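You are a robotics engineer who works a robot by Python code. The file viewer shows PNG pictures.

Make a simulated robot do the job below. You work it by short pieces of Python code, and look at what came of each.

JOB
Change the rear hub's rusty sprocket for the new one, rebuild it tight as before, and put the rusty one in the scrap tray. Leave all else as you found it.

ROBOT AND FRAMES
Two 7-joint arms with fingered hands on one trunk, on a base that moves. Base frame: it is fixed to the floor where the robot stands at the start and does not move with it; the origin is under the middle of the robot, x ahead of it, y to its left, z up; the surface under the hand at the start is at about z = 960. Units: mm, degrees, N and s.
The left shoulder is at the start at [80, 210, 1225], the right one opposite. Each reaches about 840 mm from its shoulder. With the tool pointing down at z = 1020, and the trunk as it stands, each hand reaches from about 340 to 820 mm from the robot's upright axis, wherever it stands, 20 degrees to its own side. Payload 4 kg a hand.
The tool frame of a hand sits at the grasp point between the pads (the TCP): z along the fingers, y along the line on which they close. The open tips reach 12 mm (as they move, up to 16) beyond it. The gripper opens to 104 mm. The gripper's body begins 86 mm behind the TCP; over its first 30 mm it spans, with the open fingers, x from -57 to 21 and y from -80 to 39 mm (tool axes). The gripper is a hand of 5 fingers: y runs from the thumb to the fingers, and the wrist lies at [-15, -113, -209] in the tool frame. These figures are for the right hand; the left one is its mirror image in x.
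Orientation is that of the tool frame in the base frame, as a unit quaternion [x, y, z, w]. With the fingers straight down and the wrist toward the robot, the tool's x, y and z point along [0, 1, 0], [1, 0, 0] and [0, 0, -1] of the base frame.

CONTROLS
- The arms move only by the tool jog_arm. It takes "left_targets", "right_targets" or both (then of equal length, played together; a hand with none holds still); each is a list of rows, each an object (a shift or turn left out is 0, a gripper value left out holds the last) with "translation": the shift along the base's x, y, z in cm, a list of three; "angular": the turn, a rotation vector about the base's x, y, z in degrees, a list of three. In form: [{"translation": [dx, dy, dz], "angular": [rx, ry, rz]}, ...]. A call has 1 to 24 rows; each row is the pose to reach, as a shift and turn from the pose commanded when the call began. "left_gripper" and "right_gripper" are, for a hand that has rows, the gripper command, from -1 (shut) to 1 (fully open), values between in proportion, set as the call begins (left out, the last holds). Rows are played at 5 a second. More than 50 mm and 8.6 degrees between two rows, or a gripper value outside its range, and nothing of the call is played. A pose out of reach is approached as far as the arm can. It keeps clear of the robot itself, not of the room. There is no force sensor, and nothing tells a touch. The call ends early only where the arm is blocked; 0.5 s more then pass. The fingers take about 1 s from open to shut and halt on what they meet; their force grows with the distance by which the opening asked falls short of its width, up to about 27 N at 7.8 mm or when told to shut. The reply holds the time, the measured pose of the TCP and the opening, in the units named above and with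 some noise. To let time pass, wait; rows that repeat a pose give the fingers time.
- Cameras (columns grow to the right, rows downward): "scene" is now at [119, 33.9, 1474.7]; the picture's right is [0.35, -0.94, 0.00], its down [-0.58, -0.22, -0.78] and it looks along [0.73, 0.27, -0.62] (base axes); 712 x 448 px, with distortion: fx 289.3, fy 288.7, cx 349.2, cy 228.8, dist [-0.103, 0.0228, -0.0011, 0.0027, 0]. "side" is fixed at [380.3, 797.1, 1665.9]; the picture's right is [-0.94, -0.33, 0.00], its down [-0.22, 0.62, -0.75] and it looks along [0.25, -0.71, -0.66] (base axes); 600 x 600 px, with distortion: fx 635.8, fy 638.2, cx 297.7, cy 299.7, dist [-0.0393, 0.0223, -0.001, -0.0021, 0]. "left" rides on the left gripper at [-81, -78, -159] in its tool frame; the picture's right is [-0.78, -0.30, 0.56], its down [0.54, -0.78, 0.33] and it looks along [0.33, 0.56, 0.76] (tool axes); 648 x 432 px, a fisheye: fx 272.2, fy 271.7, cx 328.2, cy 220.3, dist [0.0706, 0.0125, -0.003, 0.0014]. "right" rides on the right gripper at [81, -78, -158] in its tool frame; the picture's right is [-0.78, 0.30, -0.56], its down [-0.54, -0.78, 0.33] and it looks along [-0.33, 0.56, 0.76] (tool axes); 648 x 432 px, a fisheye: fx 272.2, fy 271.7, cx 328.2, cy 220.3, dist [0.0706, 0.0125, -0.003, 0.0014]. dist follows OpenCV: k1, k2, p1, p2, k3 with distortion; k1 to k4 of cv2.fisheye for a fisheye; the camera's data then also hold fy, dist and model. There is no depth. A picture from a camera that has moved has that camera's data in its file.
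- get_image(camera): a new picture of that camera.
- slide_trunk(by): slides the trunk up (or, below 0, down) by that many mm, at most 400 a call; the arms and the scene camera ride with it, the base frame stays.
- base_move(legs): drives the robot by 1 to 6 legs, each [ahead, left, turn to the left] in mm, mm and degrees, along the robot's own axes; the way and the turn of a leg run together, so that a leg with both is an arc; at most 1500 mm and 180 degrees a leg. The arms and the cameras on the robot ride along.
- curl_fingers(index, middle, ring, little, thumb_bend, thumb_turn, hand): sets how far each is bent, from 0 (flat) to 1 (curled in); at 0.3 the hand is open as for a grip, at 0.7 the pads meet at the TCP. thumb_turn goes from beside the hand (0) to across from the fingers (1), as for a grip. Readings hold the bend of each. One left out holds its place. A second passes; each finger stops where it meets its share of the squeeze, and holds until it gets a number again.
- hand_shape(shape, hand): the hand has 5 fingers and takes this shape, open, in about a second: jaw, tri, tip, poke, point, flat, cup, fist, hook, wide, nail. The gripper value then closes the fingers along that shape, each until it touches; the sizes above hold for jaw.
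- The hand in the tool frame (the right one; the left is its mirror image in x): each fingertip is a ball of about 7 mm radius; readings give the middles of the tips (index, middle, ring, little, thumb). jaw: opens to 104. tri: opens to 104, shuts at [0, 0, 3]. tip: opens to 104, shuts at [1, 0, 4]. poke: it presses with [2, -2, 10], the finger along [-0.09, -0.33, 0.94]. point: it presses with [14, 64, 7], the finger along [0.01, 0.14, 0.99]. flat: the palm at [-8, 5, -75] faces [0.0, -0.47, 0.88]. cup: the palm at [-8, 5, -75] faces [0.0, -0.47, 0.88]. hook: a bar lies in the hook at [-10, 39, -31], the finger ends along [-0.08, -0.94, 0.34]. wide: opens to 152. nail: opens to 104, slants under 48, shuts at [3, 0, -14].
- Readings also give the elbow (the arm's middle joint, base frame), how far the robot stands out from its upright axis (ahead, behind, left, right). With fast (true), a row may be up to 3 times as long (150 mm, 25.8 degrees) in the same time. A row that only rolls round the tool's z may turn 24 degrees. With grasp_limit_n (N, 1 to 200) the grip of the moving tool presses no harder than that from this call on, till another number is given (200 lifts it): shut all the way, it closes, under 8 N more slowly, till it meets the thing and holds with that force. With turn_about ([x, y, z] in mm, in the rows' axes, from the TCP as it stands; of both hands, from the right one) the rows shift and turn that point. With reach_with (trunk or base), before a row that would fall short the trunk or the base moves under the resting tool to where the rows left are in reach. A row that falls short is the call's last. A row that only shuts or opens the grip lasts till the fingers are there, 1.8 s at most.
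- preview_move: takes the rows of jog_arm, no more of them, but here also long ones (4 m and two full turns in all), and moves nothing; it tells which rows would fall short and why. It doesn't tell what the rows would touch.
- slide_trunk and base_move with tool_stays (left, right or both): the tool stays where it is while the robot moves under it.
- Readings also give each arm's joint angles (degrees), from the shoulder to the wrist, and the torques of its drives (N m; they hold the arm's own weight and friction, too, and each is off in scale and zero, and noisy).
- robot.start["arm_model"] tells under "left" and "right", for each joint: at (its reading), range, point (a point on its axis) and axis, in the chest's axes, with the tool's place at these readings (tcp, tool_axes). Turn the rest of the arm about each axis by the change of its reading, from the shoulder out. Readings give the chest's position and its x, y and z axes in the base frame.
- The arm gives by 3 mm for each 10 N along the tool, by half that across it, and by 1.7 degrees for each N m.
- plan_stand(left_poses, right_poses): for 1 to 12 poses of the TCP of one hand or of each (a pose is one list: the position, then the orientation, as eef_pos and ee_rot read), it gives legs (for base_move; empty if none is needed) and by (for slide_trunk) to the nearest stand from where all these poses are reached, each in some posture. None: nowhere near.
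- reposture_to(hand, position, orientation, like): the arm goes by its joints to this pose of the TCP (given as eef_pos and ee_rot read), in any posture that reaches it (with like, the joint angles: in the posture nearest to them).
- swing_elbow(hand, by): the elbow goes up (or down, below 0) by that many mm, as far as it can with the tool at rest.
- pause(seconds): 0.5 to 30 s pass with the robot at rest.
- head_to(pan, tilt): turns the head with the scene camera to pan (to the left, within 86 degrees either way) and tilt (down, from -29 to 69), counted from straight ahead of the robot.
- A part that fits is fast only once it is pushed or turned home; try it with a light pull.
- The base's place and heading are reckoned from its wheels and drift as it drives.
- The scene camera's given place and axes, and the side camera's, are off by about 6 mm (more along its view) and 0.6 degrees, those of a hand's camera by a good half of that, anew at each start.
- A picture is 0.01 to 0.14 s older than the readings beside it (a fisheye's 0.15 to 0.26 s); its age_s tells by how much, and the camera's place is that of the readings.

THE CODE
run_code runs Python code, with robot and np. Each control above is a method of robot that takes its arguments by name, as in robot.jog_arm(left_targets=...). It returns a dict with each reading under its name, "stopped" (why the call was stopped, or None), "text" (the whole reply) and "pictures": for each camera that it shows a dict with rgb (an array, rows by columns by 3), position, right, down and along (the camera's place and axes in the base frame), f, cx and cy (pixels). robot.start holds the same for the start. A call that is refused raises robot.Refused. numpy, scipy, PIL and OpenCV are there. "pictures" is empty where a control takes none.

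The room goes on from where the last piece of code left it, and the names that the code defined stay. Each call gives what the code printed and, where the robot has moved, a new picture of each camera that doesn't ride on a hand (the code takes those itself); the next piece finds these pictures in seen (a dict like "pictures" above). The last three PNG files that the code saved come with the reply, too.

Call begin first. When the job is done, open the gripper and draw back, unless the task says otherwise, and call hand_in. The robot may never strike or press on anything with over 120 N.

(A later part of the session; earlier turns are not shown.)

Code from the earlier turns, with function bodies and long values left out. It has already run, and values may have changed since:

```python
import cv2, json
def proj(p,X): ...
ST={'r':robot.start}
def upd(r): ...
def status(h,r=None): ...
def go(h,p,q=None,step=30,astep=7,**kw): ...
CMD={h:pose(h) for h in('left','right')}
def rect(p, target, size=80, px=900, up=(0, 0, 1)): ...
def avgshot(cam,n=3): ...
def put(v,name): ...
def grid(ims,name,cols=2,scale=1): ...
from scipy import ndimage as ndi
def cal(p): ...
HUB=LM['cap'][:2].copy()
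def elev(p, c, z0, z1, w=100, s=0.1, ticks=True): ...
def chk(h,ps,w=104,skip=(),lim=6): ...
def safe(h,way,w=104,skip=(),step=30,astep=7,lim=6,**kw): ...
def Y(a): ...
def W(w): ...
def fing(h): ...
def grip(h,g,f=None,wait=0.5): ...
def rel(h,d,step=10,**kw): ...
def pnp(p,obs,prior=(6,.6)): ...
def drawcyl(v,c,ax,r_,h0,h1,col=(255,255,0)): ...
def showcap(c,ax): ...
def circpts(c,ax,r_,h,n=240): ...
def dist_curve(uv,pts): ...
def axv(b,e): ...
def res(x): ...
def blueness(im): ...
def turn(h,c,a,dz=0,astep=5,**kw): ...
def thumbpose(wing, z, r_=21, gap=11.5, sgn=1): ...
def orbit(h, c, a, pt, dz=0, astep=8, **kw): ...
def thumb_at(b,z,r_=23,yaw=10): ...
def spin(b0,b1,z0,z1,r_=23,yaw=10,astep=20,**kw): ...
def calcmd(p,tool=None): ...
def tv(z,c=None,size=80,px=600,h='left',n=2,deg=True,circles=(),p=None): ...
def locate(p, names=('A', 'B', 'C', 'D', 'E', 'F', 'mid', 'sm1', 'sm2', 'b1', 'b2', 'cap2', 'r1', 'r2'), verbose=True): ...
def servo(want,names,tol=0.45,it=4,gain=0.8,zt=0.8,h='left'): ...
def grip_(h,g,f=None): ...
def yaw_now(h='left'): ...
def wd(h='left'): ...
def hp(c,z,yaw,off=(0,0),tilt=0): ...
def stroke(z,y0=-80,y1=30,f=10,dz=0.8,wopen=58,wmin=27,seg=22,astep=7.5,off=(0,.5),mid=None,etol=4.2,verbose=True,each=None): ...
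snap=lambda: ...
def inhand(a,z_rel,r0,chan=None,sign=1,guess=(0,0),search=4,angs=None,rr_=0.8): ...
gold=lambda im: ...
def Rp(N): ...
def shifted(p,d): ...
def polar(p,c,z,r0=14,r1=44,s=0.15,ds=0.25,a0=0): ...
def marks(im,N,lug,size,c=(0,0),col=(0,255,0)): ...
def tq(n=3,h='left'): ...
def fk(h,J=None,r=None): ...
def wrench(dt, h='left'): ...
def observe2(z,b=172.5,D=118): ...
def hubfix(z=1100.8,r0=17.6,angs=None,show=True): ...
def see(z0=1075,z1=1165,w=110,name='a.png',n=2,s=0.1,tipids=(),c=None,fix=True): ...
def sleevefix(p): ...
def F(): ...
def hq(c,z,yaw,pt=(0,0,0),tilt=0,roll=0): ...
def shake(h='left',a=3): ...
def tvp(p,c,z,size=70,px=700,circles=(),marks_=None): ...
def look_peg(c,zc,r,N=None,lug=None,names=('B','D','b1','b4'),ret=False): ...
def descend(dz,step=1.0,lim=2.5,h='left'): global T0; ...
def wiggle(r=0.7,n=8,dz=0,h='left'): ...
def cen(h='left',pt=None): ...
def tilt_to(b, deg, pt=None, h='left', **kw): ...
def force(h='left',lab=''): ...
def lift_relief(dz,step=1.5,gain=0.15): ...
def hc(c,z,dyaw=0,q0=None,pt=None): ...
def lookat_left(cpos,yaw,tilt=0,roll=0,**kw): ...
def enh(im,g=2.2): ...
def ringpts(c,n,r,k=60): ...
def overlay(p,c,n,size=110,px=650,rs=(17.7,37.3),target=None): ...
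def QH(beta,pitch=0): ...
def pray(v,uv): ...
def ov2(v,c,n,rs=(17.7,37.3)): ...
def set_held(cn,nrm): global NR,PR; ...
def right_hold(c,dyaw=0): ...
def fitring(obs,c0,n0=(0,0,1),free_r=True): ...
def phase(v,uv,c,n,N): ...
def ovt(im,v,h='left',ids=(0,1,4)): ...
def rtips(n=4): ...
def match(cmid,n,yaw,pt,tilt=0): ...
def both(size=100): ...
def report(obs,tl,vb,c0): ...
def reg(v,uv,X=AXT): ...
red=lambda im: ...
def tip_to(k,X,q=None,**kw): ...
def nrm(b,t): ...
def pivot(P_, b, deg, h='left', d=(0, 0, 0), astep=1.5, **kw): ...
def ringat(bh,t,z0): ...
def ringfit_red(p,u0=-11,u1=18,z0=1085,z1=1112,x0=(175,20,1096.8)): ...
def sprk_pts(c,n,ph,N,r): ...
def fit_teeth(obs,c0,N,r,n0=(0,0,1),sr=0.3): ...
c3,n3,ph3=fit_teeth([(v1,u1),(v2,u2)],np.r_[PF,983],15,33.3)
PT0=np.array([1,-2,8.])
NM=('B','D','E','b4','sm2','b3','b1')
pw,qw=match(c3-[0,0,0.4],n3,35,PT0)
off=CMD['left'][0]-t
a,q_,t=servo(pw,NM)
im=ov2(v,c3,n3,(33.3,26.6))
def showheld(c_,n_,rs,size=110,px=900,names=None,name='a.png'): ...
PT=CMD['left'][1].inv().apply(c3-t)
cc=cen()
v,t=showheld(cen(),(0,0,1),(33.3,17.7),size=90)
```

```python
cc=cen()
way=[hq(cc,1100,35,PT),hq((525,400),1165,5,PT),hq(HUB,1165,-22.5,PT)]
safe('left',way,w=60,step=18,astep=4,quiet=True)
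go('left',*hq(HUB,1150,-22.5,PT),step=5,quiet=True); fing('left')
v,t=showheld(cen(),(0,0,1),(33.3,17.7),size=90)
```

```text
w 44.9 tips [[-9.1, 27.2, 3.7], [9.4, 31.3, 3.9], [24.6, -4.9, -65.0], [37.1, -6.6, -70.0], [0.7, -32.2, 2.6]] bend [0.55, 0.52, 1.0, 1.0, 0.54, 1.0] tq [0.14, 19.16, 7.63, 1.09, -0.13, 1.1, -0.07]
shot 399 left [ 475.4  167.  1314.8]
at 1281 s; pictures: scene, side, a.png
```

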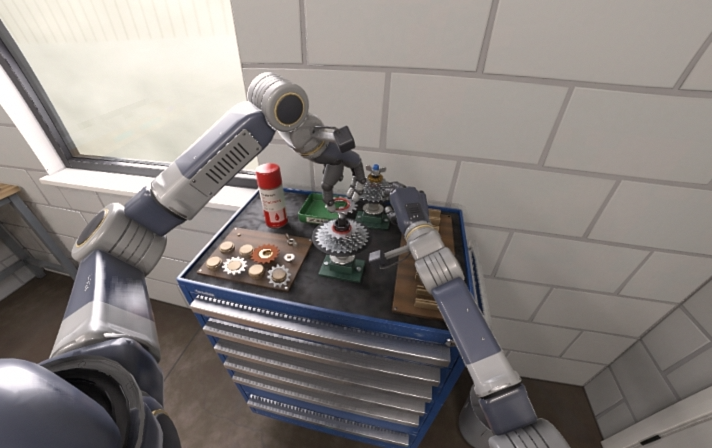

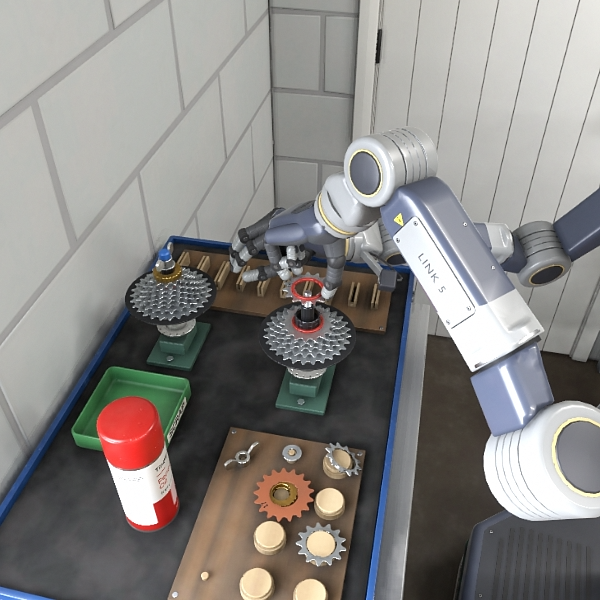

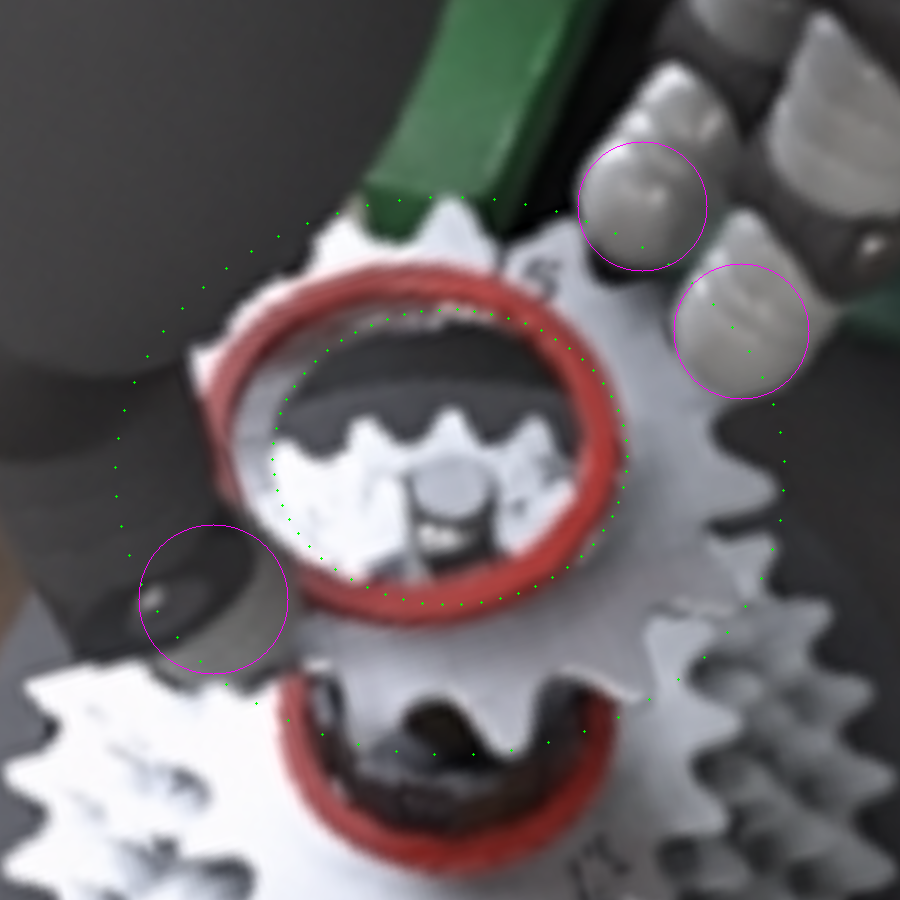

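```python
go('left',*hq(HUB,1111,-22.5,PT),step=5,quiet=True); upd(robot.pause(seconds=0.5)); status('left')
see(1080,1135,100,'a.png',fix=False,tipids=(4,0,1))
v,t=showheld(cen(),(0,0,1),(33.3,17.7),size=90,name='b.png')
```

```text
left t 1282.9 pos [ 579.   210.6 1119.3] err [-0.41 -1.23 -0.31] aerr [-0.19 -0.13  0.23] w 44.9 J [46.6, 87.1, -62.3, 84.9, 75.5, -80.9, 12.5] stopped None
shot 400 right [ 508.7  117.4 1102.6]
shot 401 left [ 476.   166.4 1278.9]
at 1283 s; pictures: scene, side, a.png, b.png
```

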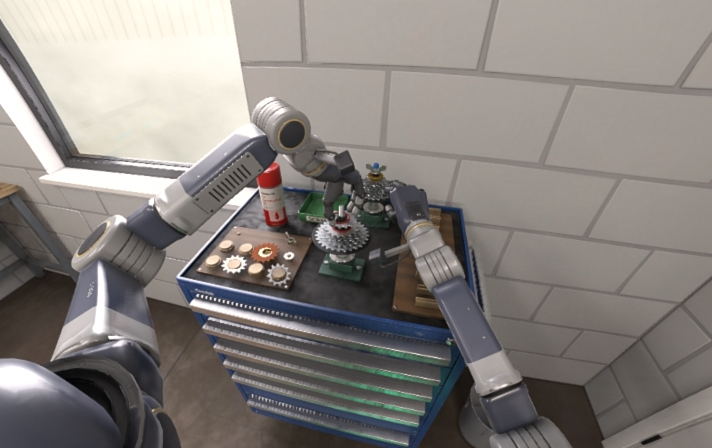

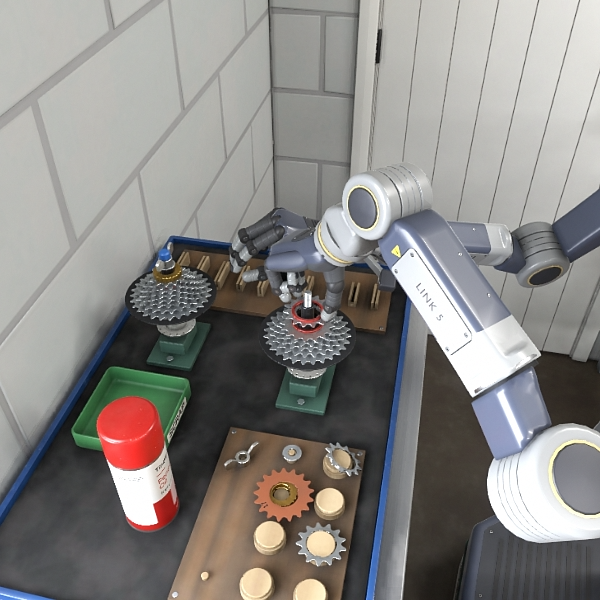

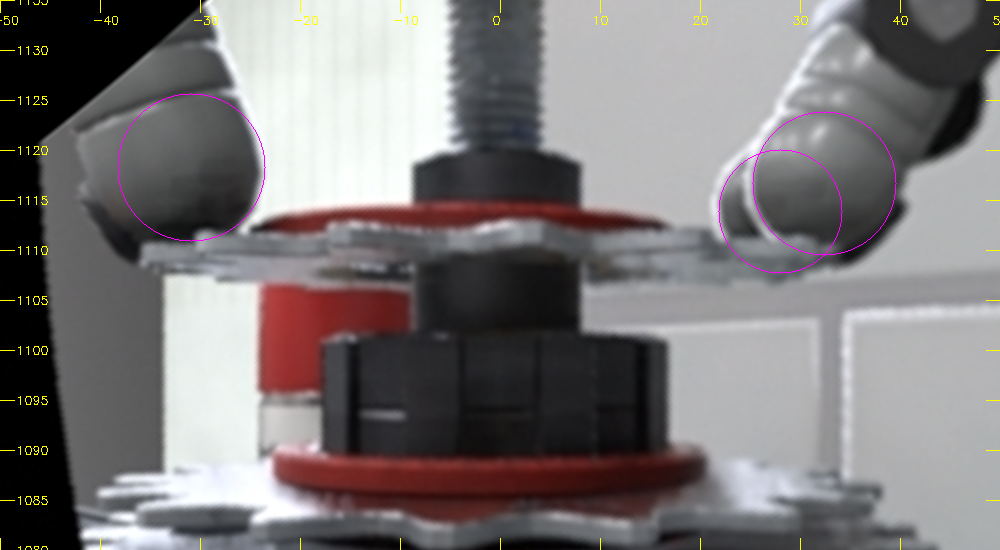

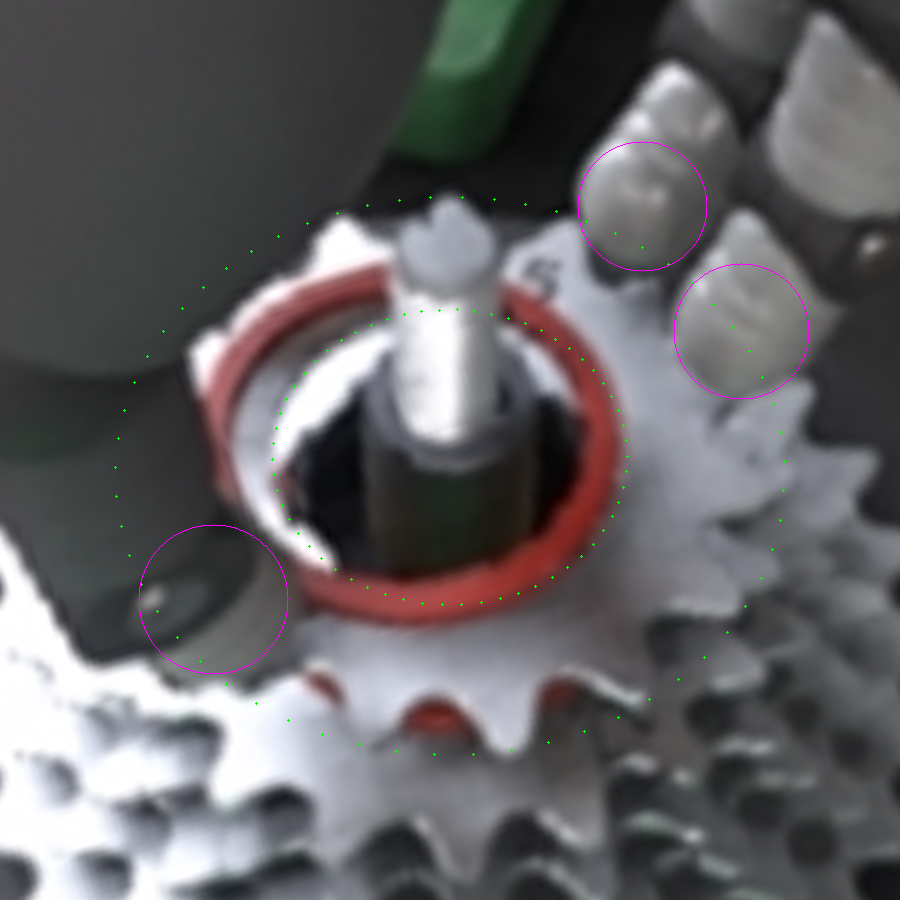

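```python
T0=tq(3); d=axv(117,0)
rel('left',4*d,step=2,quiet=True)
for k in range(5):
    rel('left',1.0*d,quiet=True); f=force(lab=str(k))
    if f@d>1.5: break
go('left',*hq(HUB,1111,-22.5,PT),step=2,quiet=True)
see(1080,1135,100,'a.png',fix=False)
v,t=showheld(cen(),(0,0,1),(33.3,17.7),size=90,name='b.png')
```

```text
0 c [ 575.69  218.9  1111.  ] F [ 0.26 -0.09 -0.49] w 44.9
1 c [ 575.24  219.79 1111.  ] F [ 0.21 -0.18 -0.29] w 44.9
2 c [ 574.78  220.69 1111.  ] F [ 0.42 -0.09 -0.43] w 44.9
3 c [ 574.33  221.58 1111.  ] F [ 0.44 -0.29 -1.13] w 44.9
4 c [ 573.88  222.47 1111.  ] F [ 0.22  1.   -0.82] w 44.9
shot 402 right [ 508.7  117.4 1102.6]
shot 403 left [ 475.5  166.9 1279. ]
at 1292 s; pictures: scene, side, a.png, b.png
```

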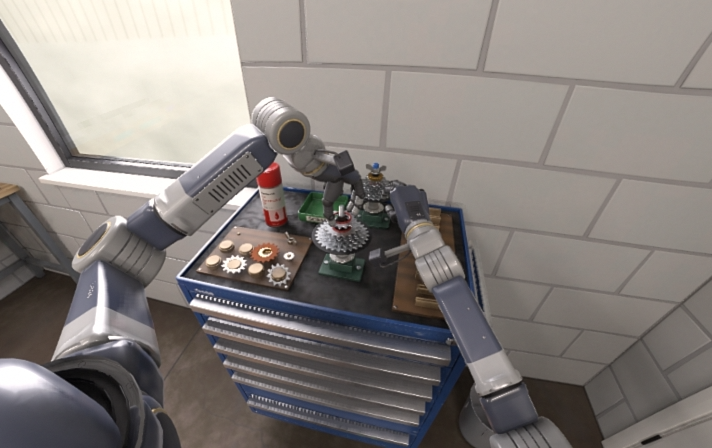

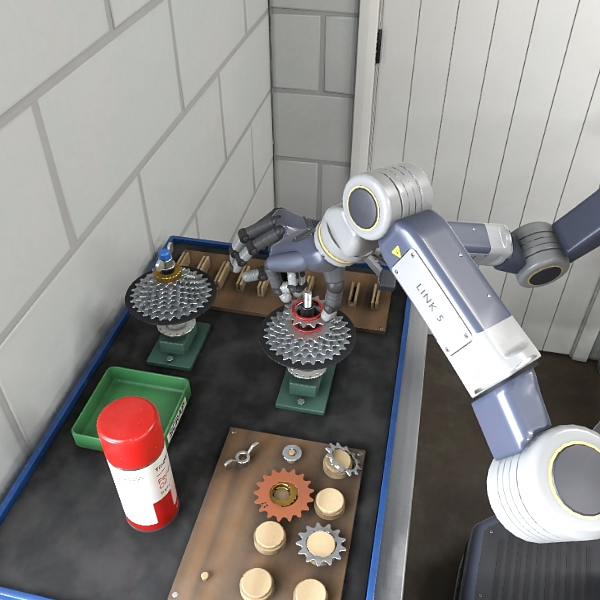

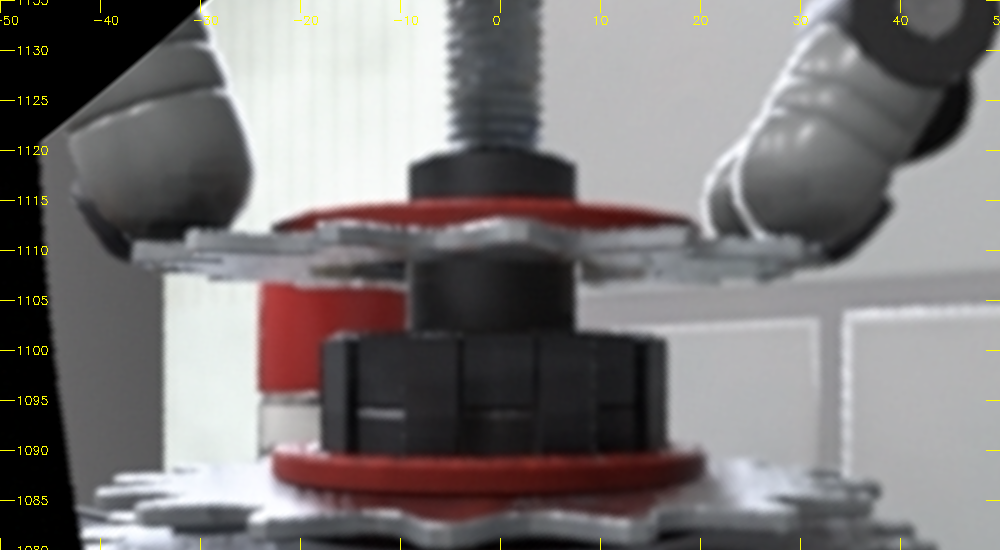

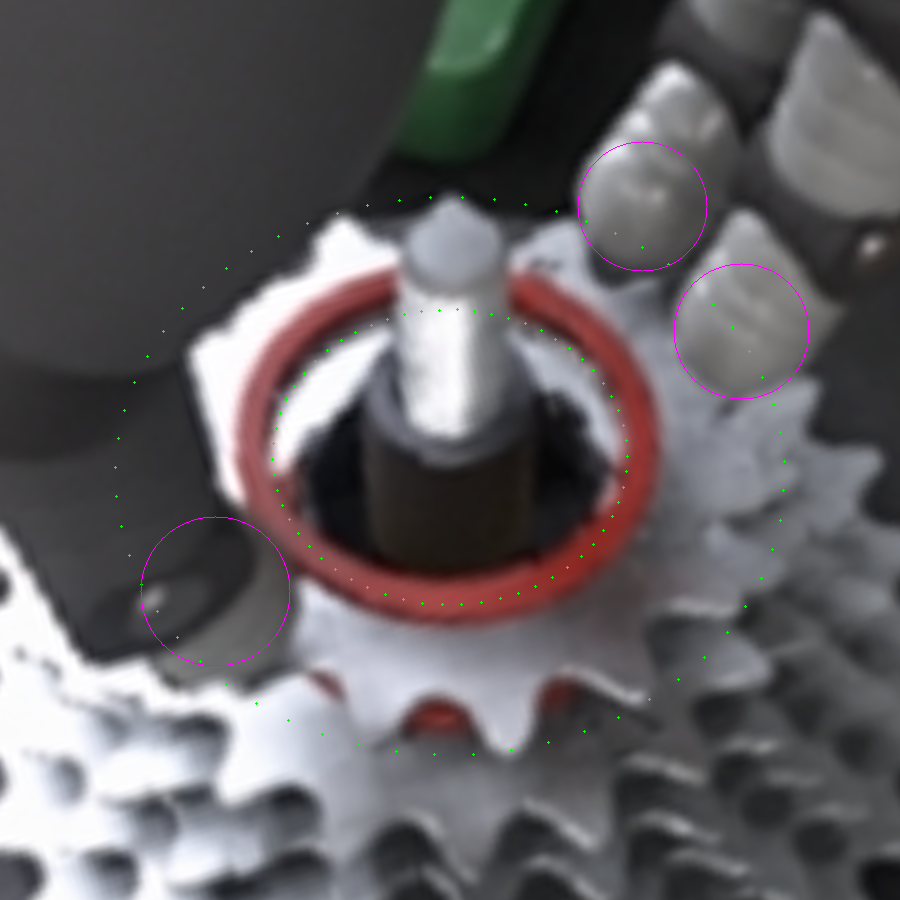

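```python
ul=[(340,217),(450,197),(577,222),(778,490),(745,600),(645,697),(515,757),(365,750)]
cl,nl,phl=fit_teeth([(v,ul)],cen(),15,33.3,sr=.02); print('cen',cen(),'gap near 157:',(phl+12-157.5+12)%24-12+157.5)
def elev_ov(p,P,z0,z1,w,s=0.1):
    im=elev(p,HUB,z0,z1,w,s); d=np.r_[HUB-p['position'][:2],0]; Dd=np.linalg.norm(d); d/=Dd; rt=np.cross(d,[0,0,1])
    for X in P:
        v_=X-p['position']; f=Dd/(v_@d); u=v_@rt*f; z=p['position'][2]+v_[2]*f
        cv2.circle(im,(int((w/2+u)/s),int((z1-z)/s)),3,(0,255,0) if f>1 else (255,0,255),-1)
    return im
def freefix(p):
    # register the observer picture on the freehub's flanks and top edge
    im=elev(p,HUB,1095,1106,50,0.1,False).astype(float).mean(2)
    row=im[65:85].mean(0); g=np.gradient(ndi.gaussian_filter1d(row,2)); xr=395+np.argmax(g[395:455]); xl=45+np.argmin(g[45:105])
    return ((xr+xl)/2-249.5)*.1,(xr-xl)*.1
print(freefix(ST['obs']))
put(elev_ov(ST['obs'],sprk_pts(cl,nl,phl,15,33.3),1090,1125,80,0.06),'a.png')
```

```text
c [ 579.09  215.18 1108.2 ] tilt 1.8 low side 180 tooth phase 1.0 dr -0.00 rms 0.33
cen [ 577.96  214.45 1111.  ] gap near 157: 157.0350347241378
(np.float64(0.7000000000000001), np.float64(32.1))
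at 1292 s; pictures: a.png
```

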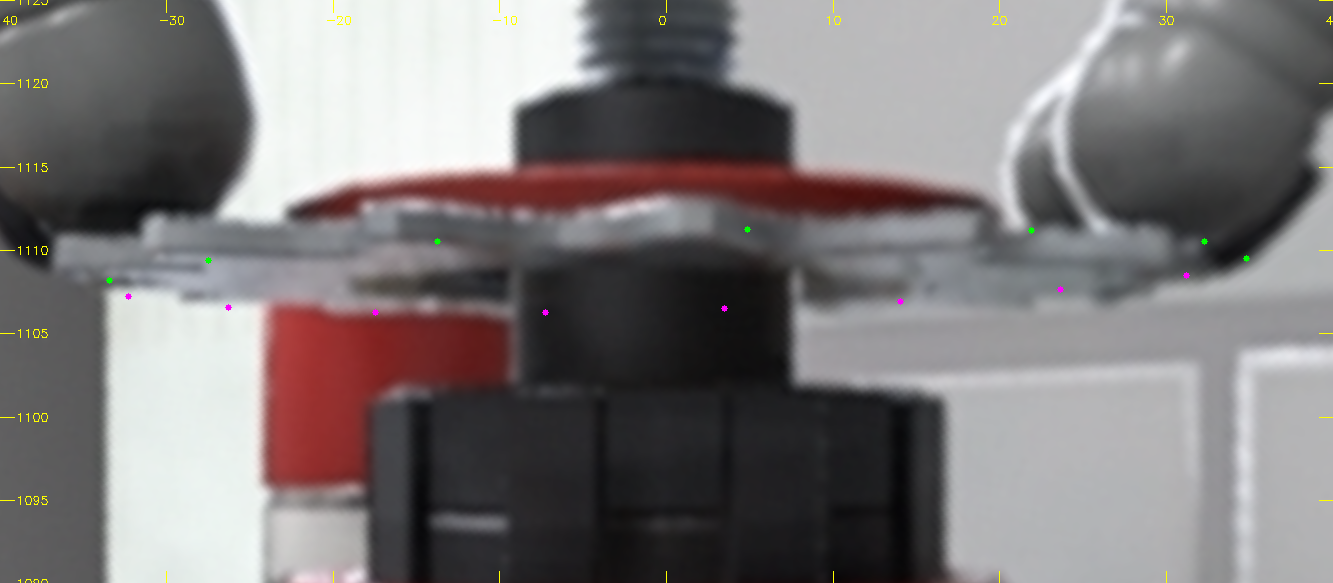

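```python
for X,uv in ((np.r_[HUB,1140.7],(452,247)),(np.r_[HUB,1118.2],(450,398))): print(proj(v,[X]),uv)
tilt_to(157,4); rel('left',[0.3,0.3,-4],step=2,quiet=True); T0=tq(3)
hit=descend(5,0.8,2.0); print(hit,cen())
see(1080,1125,90,'a.png',fix=False)
v,t=showheld(cen(),CMD['left'][1].apply([0,0,-1]),(),size=90,name='b.png')
```

```text
[[449.5  260.84]] (452, 247)
[[449.5  408.21]] (450, 398)
z 1115.0 F [-0.08 -0.09 -0.17] w 44.9
z 1114.2 F [-0.15 -0.2  -0.99] w 44.6
z 1113.4 F [ 0.25 -0.46 -1.22] w 44.6
z 1112.6 F [ 1.   -0.28 -4.47] w 44.5
True [ 578.26  214.75 1103.8 ]
shot 404 right [ 508.4  117.4 1102.6]
shot 405 left [ 465.5  169.9 1264. ]
at 1300 s; pictures: scene, side, a.png, b.png
```

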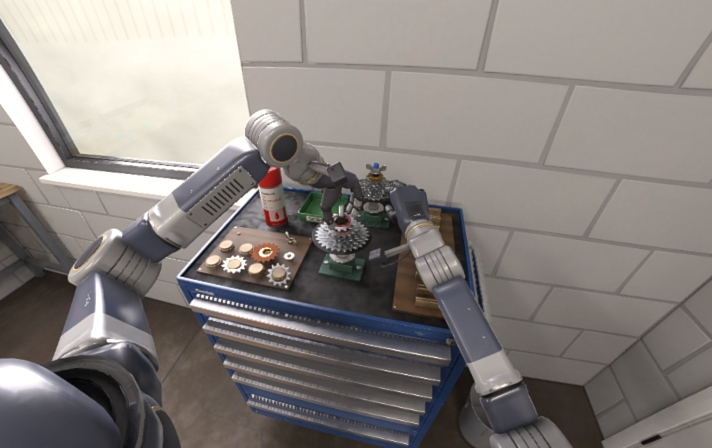

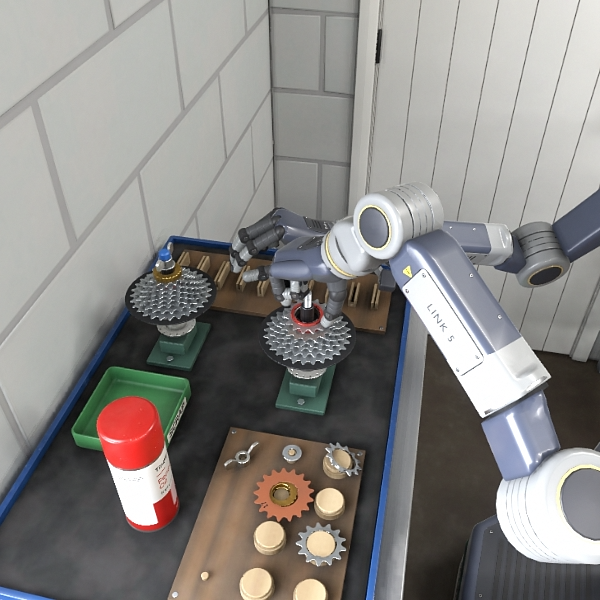

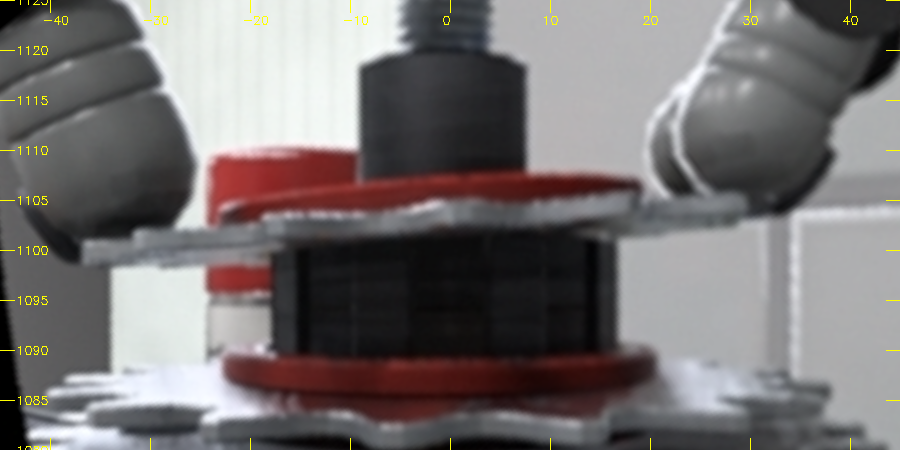

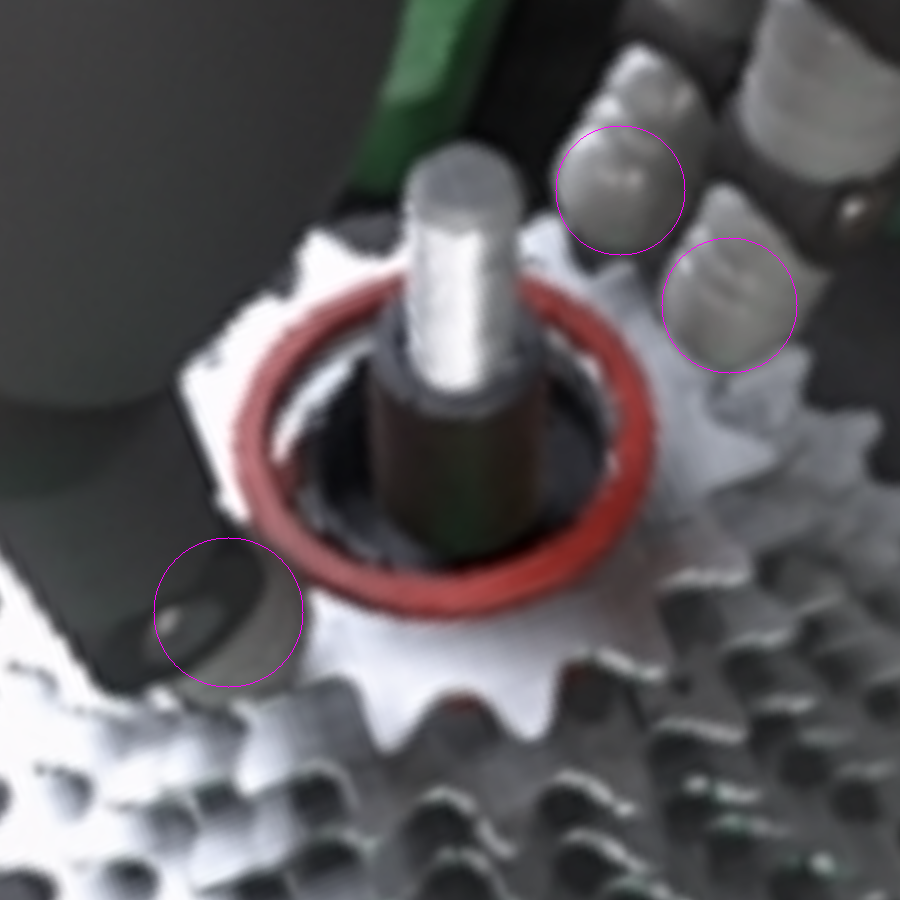

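```python
d=axv(342,0); ims=[]
for k in range(4):
    rel('left',0.8*d,quiet=True); f=force(lab=str(k)); ims.append(see(1085,1120,80,None,fix=False,n=1))
    if f@d>3.5: break
grid(ims,'a.png',2)
v,t=showheld(cen(),CMD['left'][1].apply([0,0,-1]),(),size=90,name='b.png')
```

```text
0 c [ 579.02  214.5  1103.8 ] F [ 1.53 -0.88 -4.04] w 44.3
shot 406 right [ 508.4  117.4 1102.8]
1 c [ 579.78  214.25 1103.8 ] F [ 1.59 -0.73 -3.68] w 44.3
shot 407 right [ 508.4  117.4 1102.8]
2 c [ 580.54  214.01 1103.8 ] F [ 2.07 -1.87 -3.68] w 44.6
shot 408 right [ 508.3  117.6 1102.8]
3 c [ 581.31  213.76 1103.8 ] F [ 3.61 -1.23 -3.93] w 44.6
shot 409 right [ 508.2  117.4 1102.8]
shot 410 left [ 467.4  169.9 1264.8]
at 1304 s; pictures: scene, side, a.png, b.png
```

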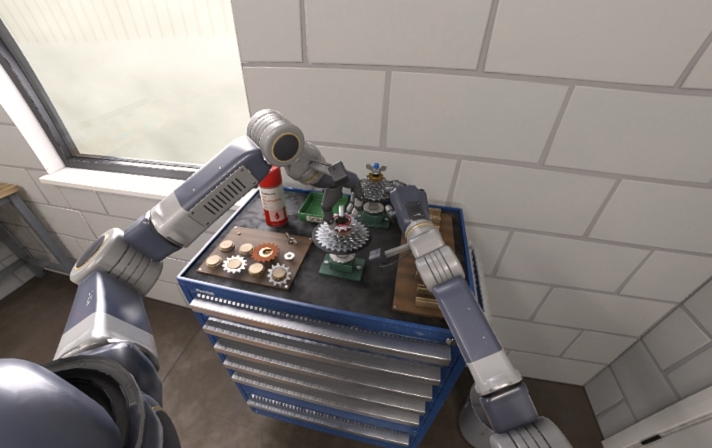

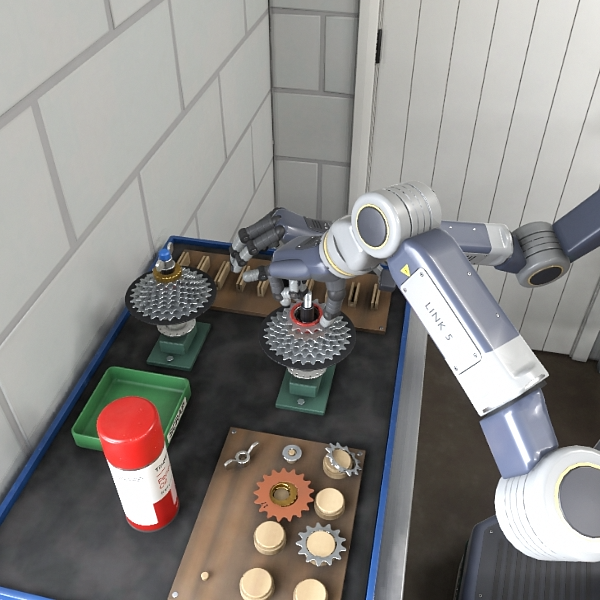

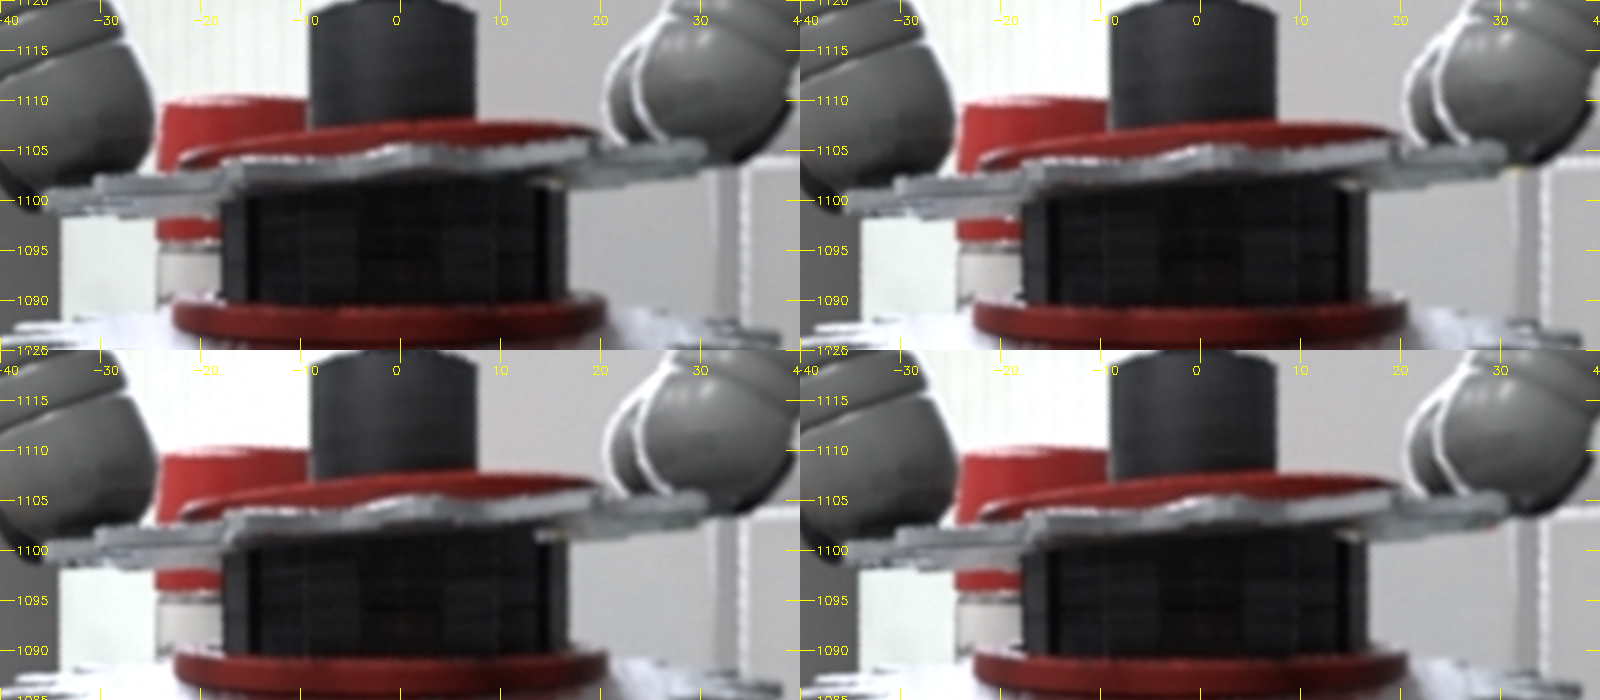

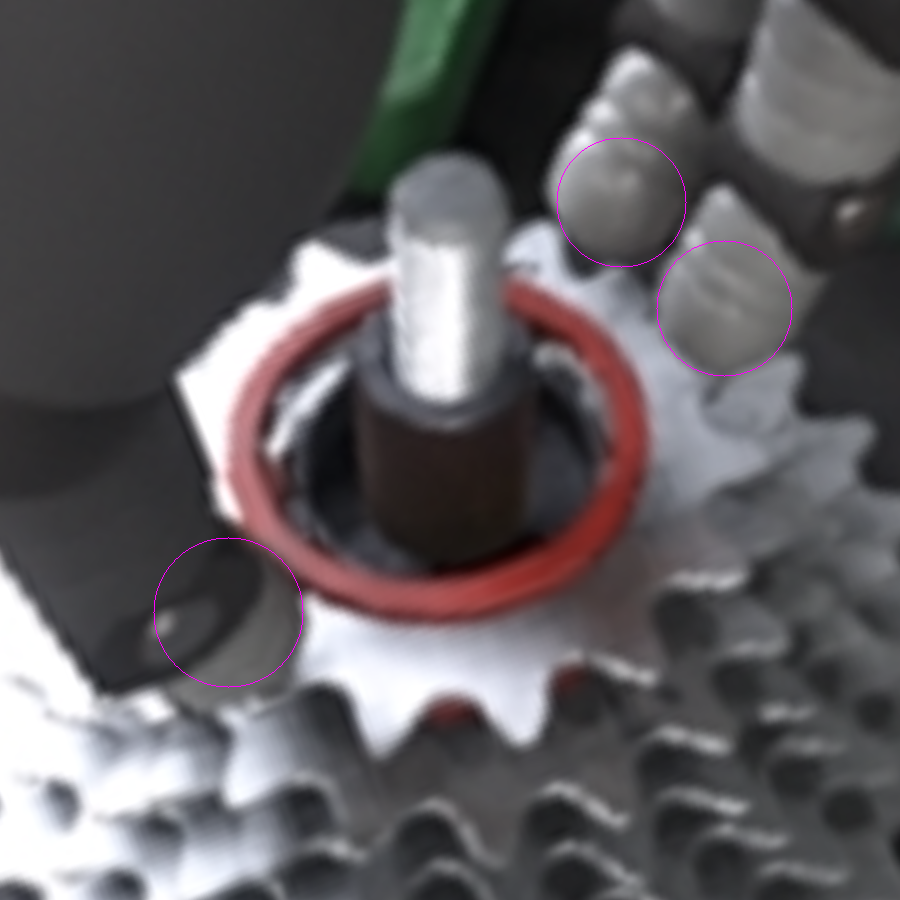

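```python
rel('left',[-0.5,0.2,0.5],quiet=True); force(); ims=[]
for dy in (2,2,-6,-2):
    turn('left',cen(),dy,astep=1,quiet=True); f=force(lab='yaw %.1f'%yaw_now()); ims.append(see(1085,1120,80,None,fix=False,n=1))
    if f[2]>-0.8: break
grid(ims,'a.png',2)
v,t=showheld(cen(),CMD['left'][1].apply([0,0,-1]),(),size=90,name='b.png')
```

```text
c [ 580.81  213.96 1104.3 ] F [ 2.29 -0.67 -0.31] w 44.6
yaw -20.5 c [ 580.81  213.96 1104.3 ] F [ 1.67 -0.96  0.77] w 44.5
shot 411 right [ 508.5  117.5 1102.7]
shot 412 left [ 469.2  167.6 1265.1]
at 1307 s; pictures: scene, side, a.png, b.png
```

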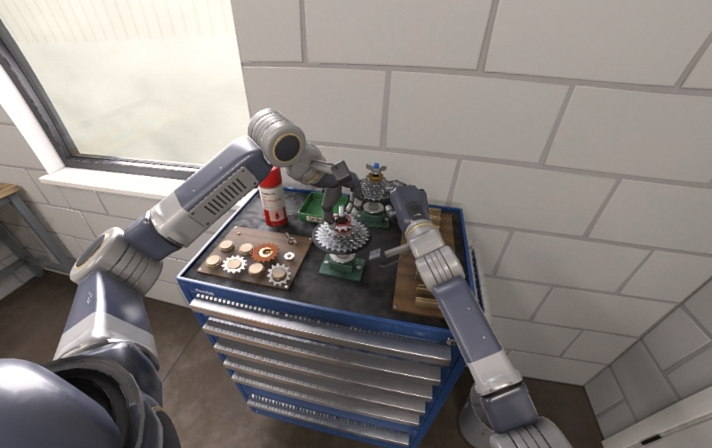

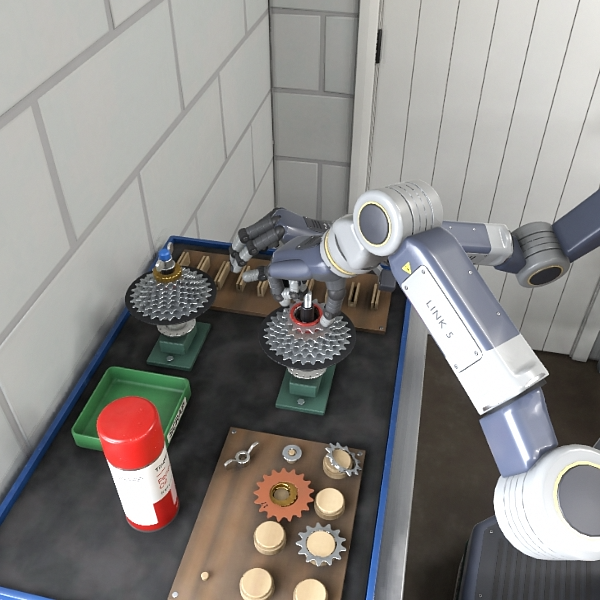

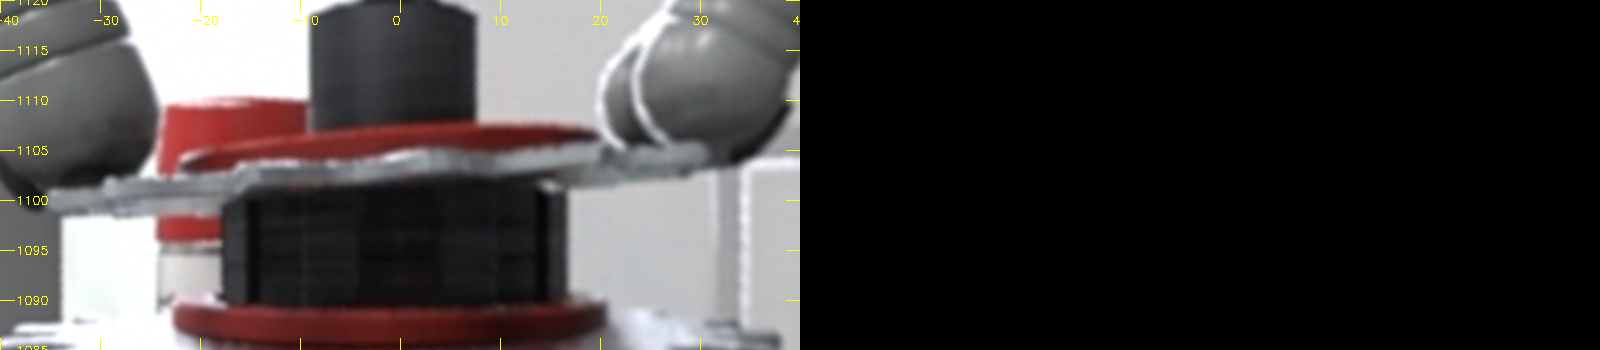

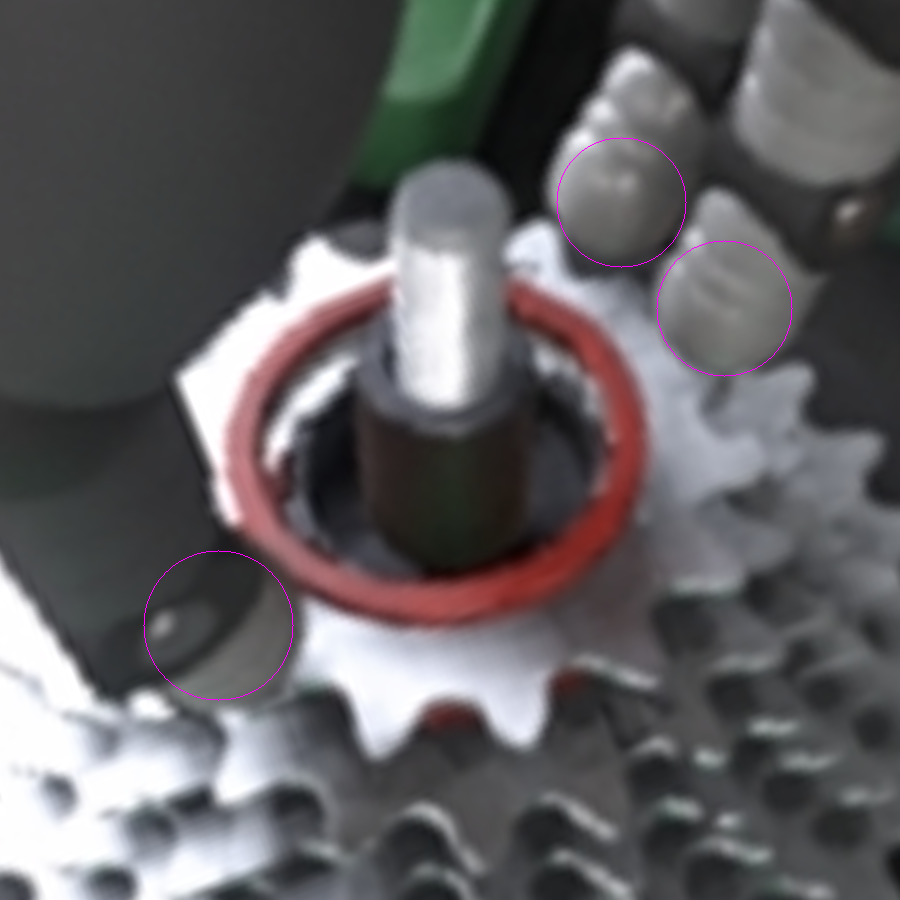

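```python
hit=descend(1.8,0.6,2.5); print(hit,cen())
see(1085,1120,80,'a.png',fix=False,s=0.06)
v,t=showheld(cen(),CMD['left'][1].apply([0,0,-1]),(),size=90,name='b.png')
```

```text
z 1112.5 F [ 2.46 -0.72 -2.1 ] w 44.5
z 1111.9 F [ 2.45 -0.71 -2.36] w 44.5
z 1111.3 F [ 3.96 -2.04 -4.87] w 43.0
True [ 580.81  213.96 1102.5 ]
shot 413 right [ 508.1  117.6 1102.8]
shot 414 left [ 468.5  168.  1264.4]
at 1310 s; pictures: scene, side, a.png, b.png
```

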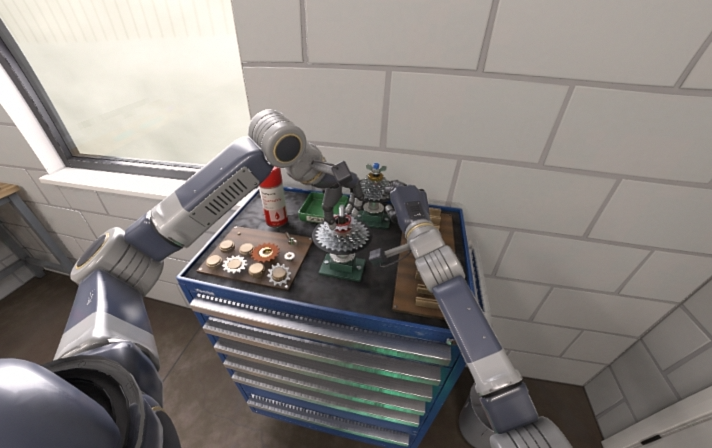

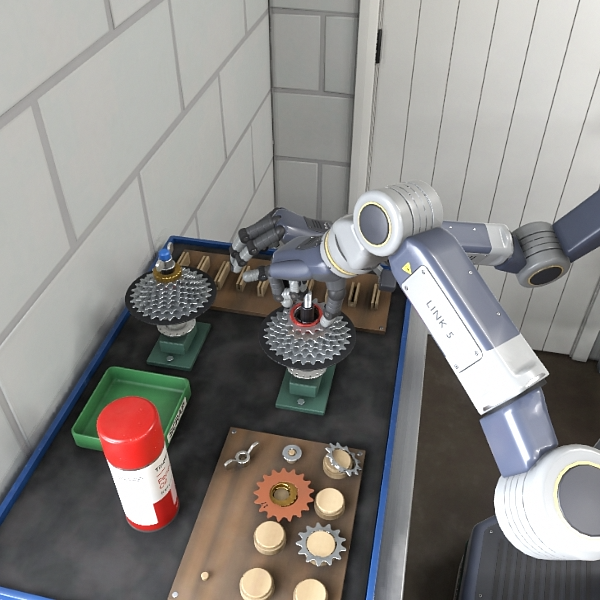

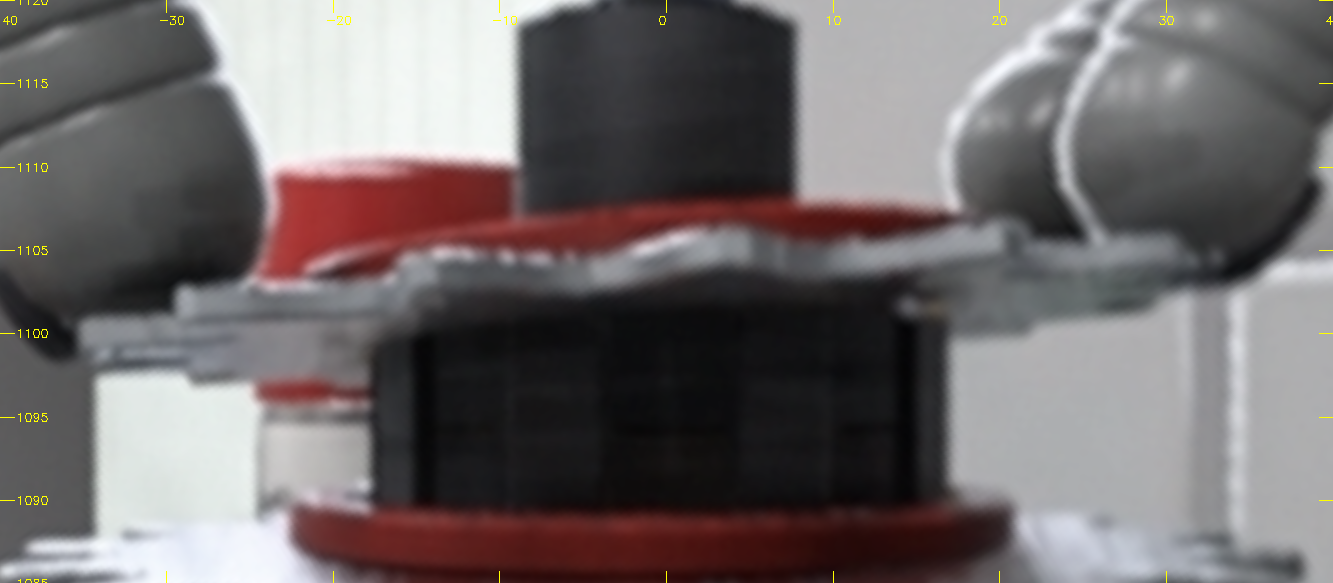

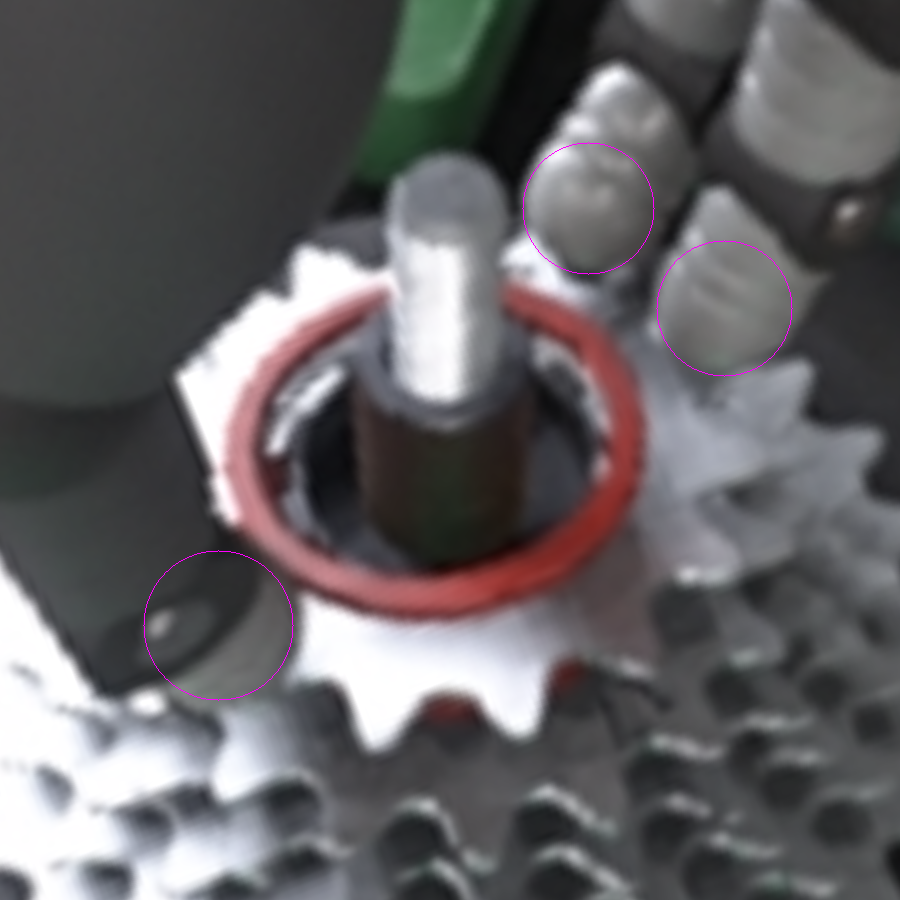

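```python
rel('left',[-0.7,0.3,0.6],quiet=True); force(); d=axv(250,0); ims=[]
for k in range(4):
    rel('left',0.6*d,quiet=True); f=force(lab=str(k)); ims.append(see(1085,1120,80,None,fix=False,n=1))
    if f@d>2.5: break
grid(ims,'a.png',2); fing('left')
v,t=showheld(cen(),CMD['left'][1].apply([0,0,-1]),(),size=90,name='b.png')
```

```text
c [ 580.11  214.26 1103.1 ] F [ 2.08 -0.36 -2.48] w 42.9
0 c [ 579.9  213.7 1103.1] F [ 1.19 -1.31 -3.4 ] w 42.6
shot 415 right [ 508.4  117.5 1102.8]
1 c [ 579.69  213.13 1103.1 ] F [ 0.37 -2.41 -3.27] w 42.6
shot 416 right [ 508.4  117.7 1102.7]
2 c [ 579.49  212.57 1103.1 ] F [ 0.78 -3.52 -3.04] w 42.6
shot 417 right [ 508.3  117.8 1102.6]
w 42.6 tips [[-9.7, 27.2, 4.1], [9.4, 26.3, 2.5], [24.6, -4.9, -65.0], [37.1, -6.6, -70.0], [2.1, -32.1, 3.2]] bend [0.55, 0.56, 1.0, 1.0, 0.55, 1.0] tq [-1.21, 17.53, 6.36, 2.75, 0.51, 1.58, 0.15]
shot 418 left [ 467.1  166.5 1263.8]
at 1314 s; pictures: scene, side, a.png, b.png
```

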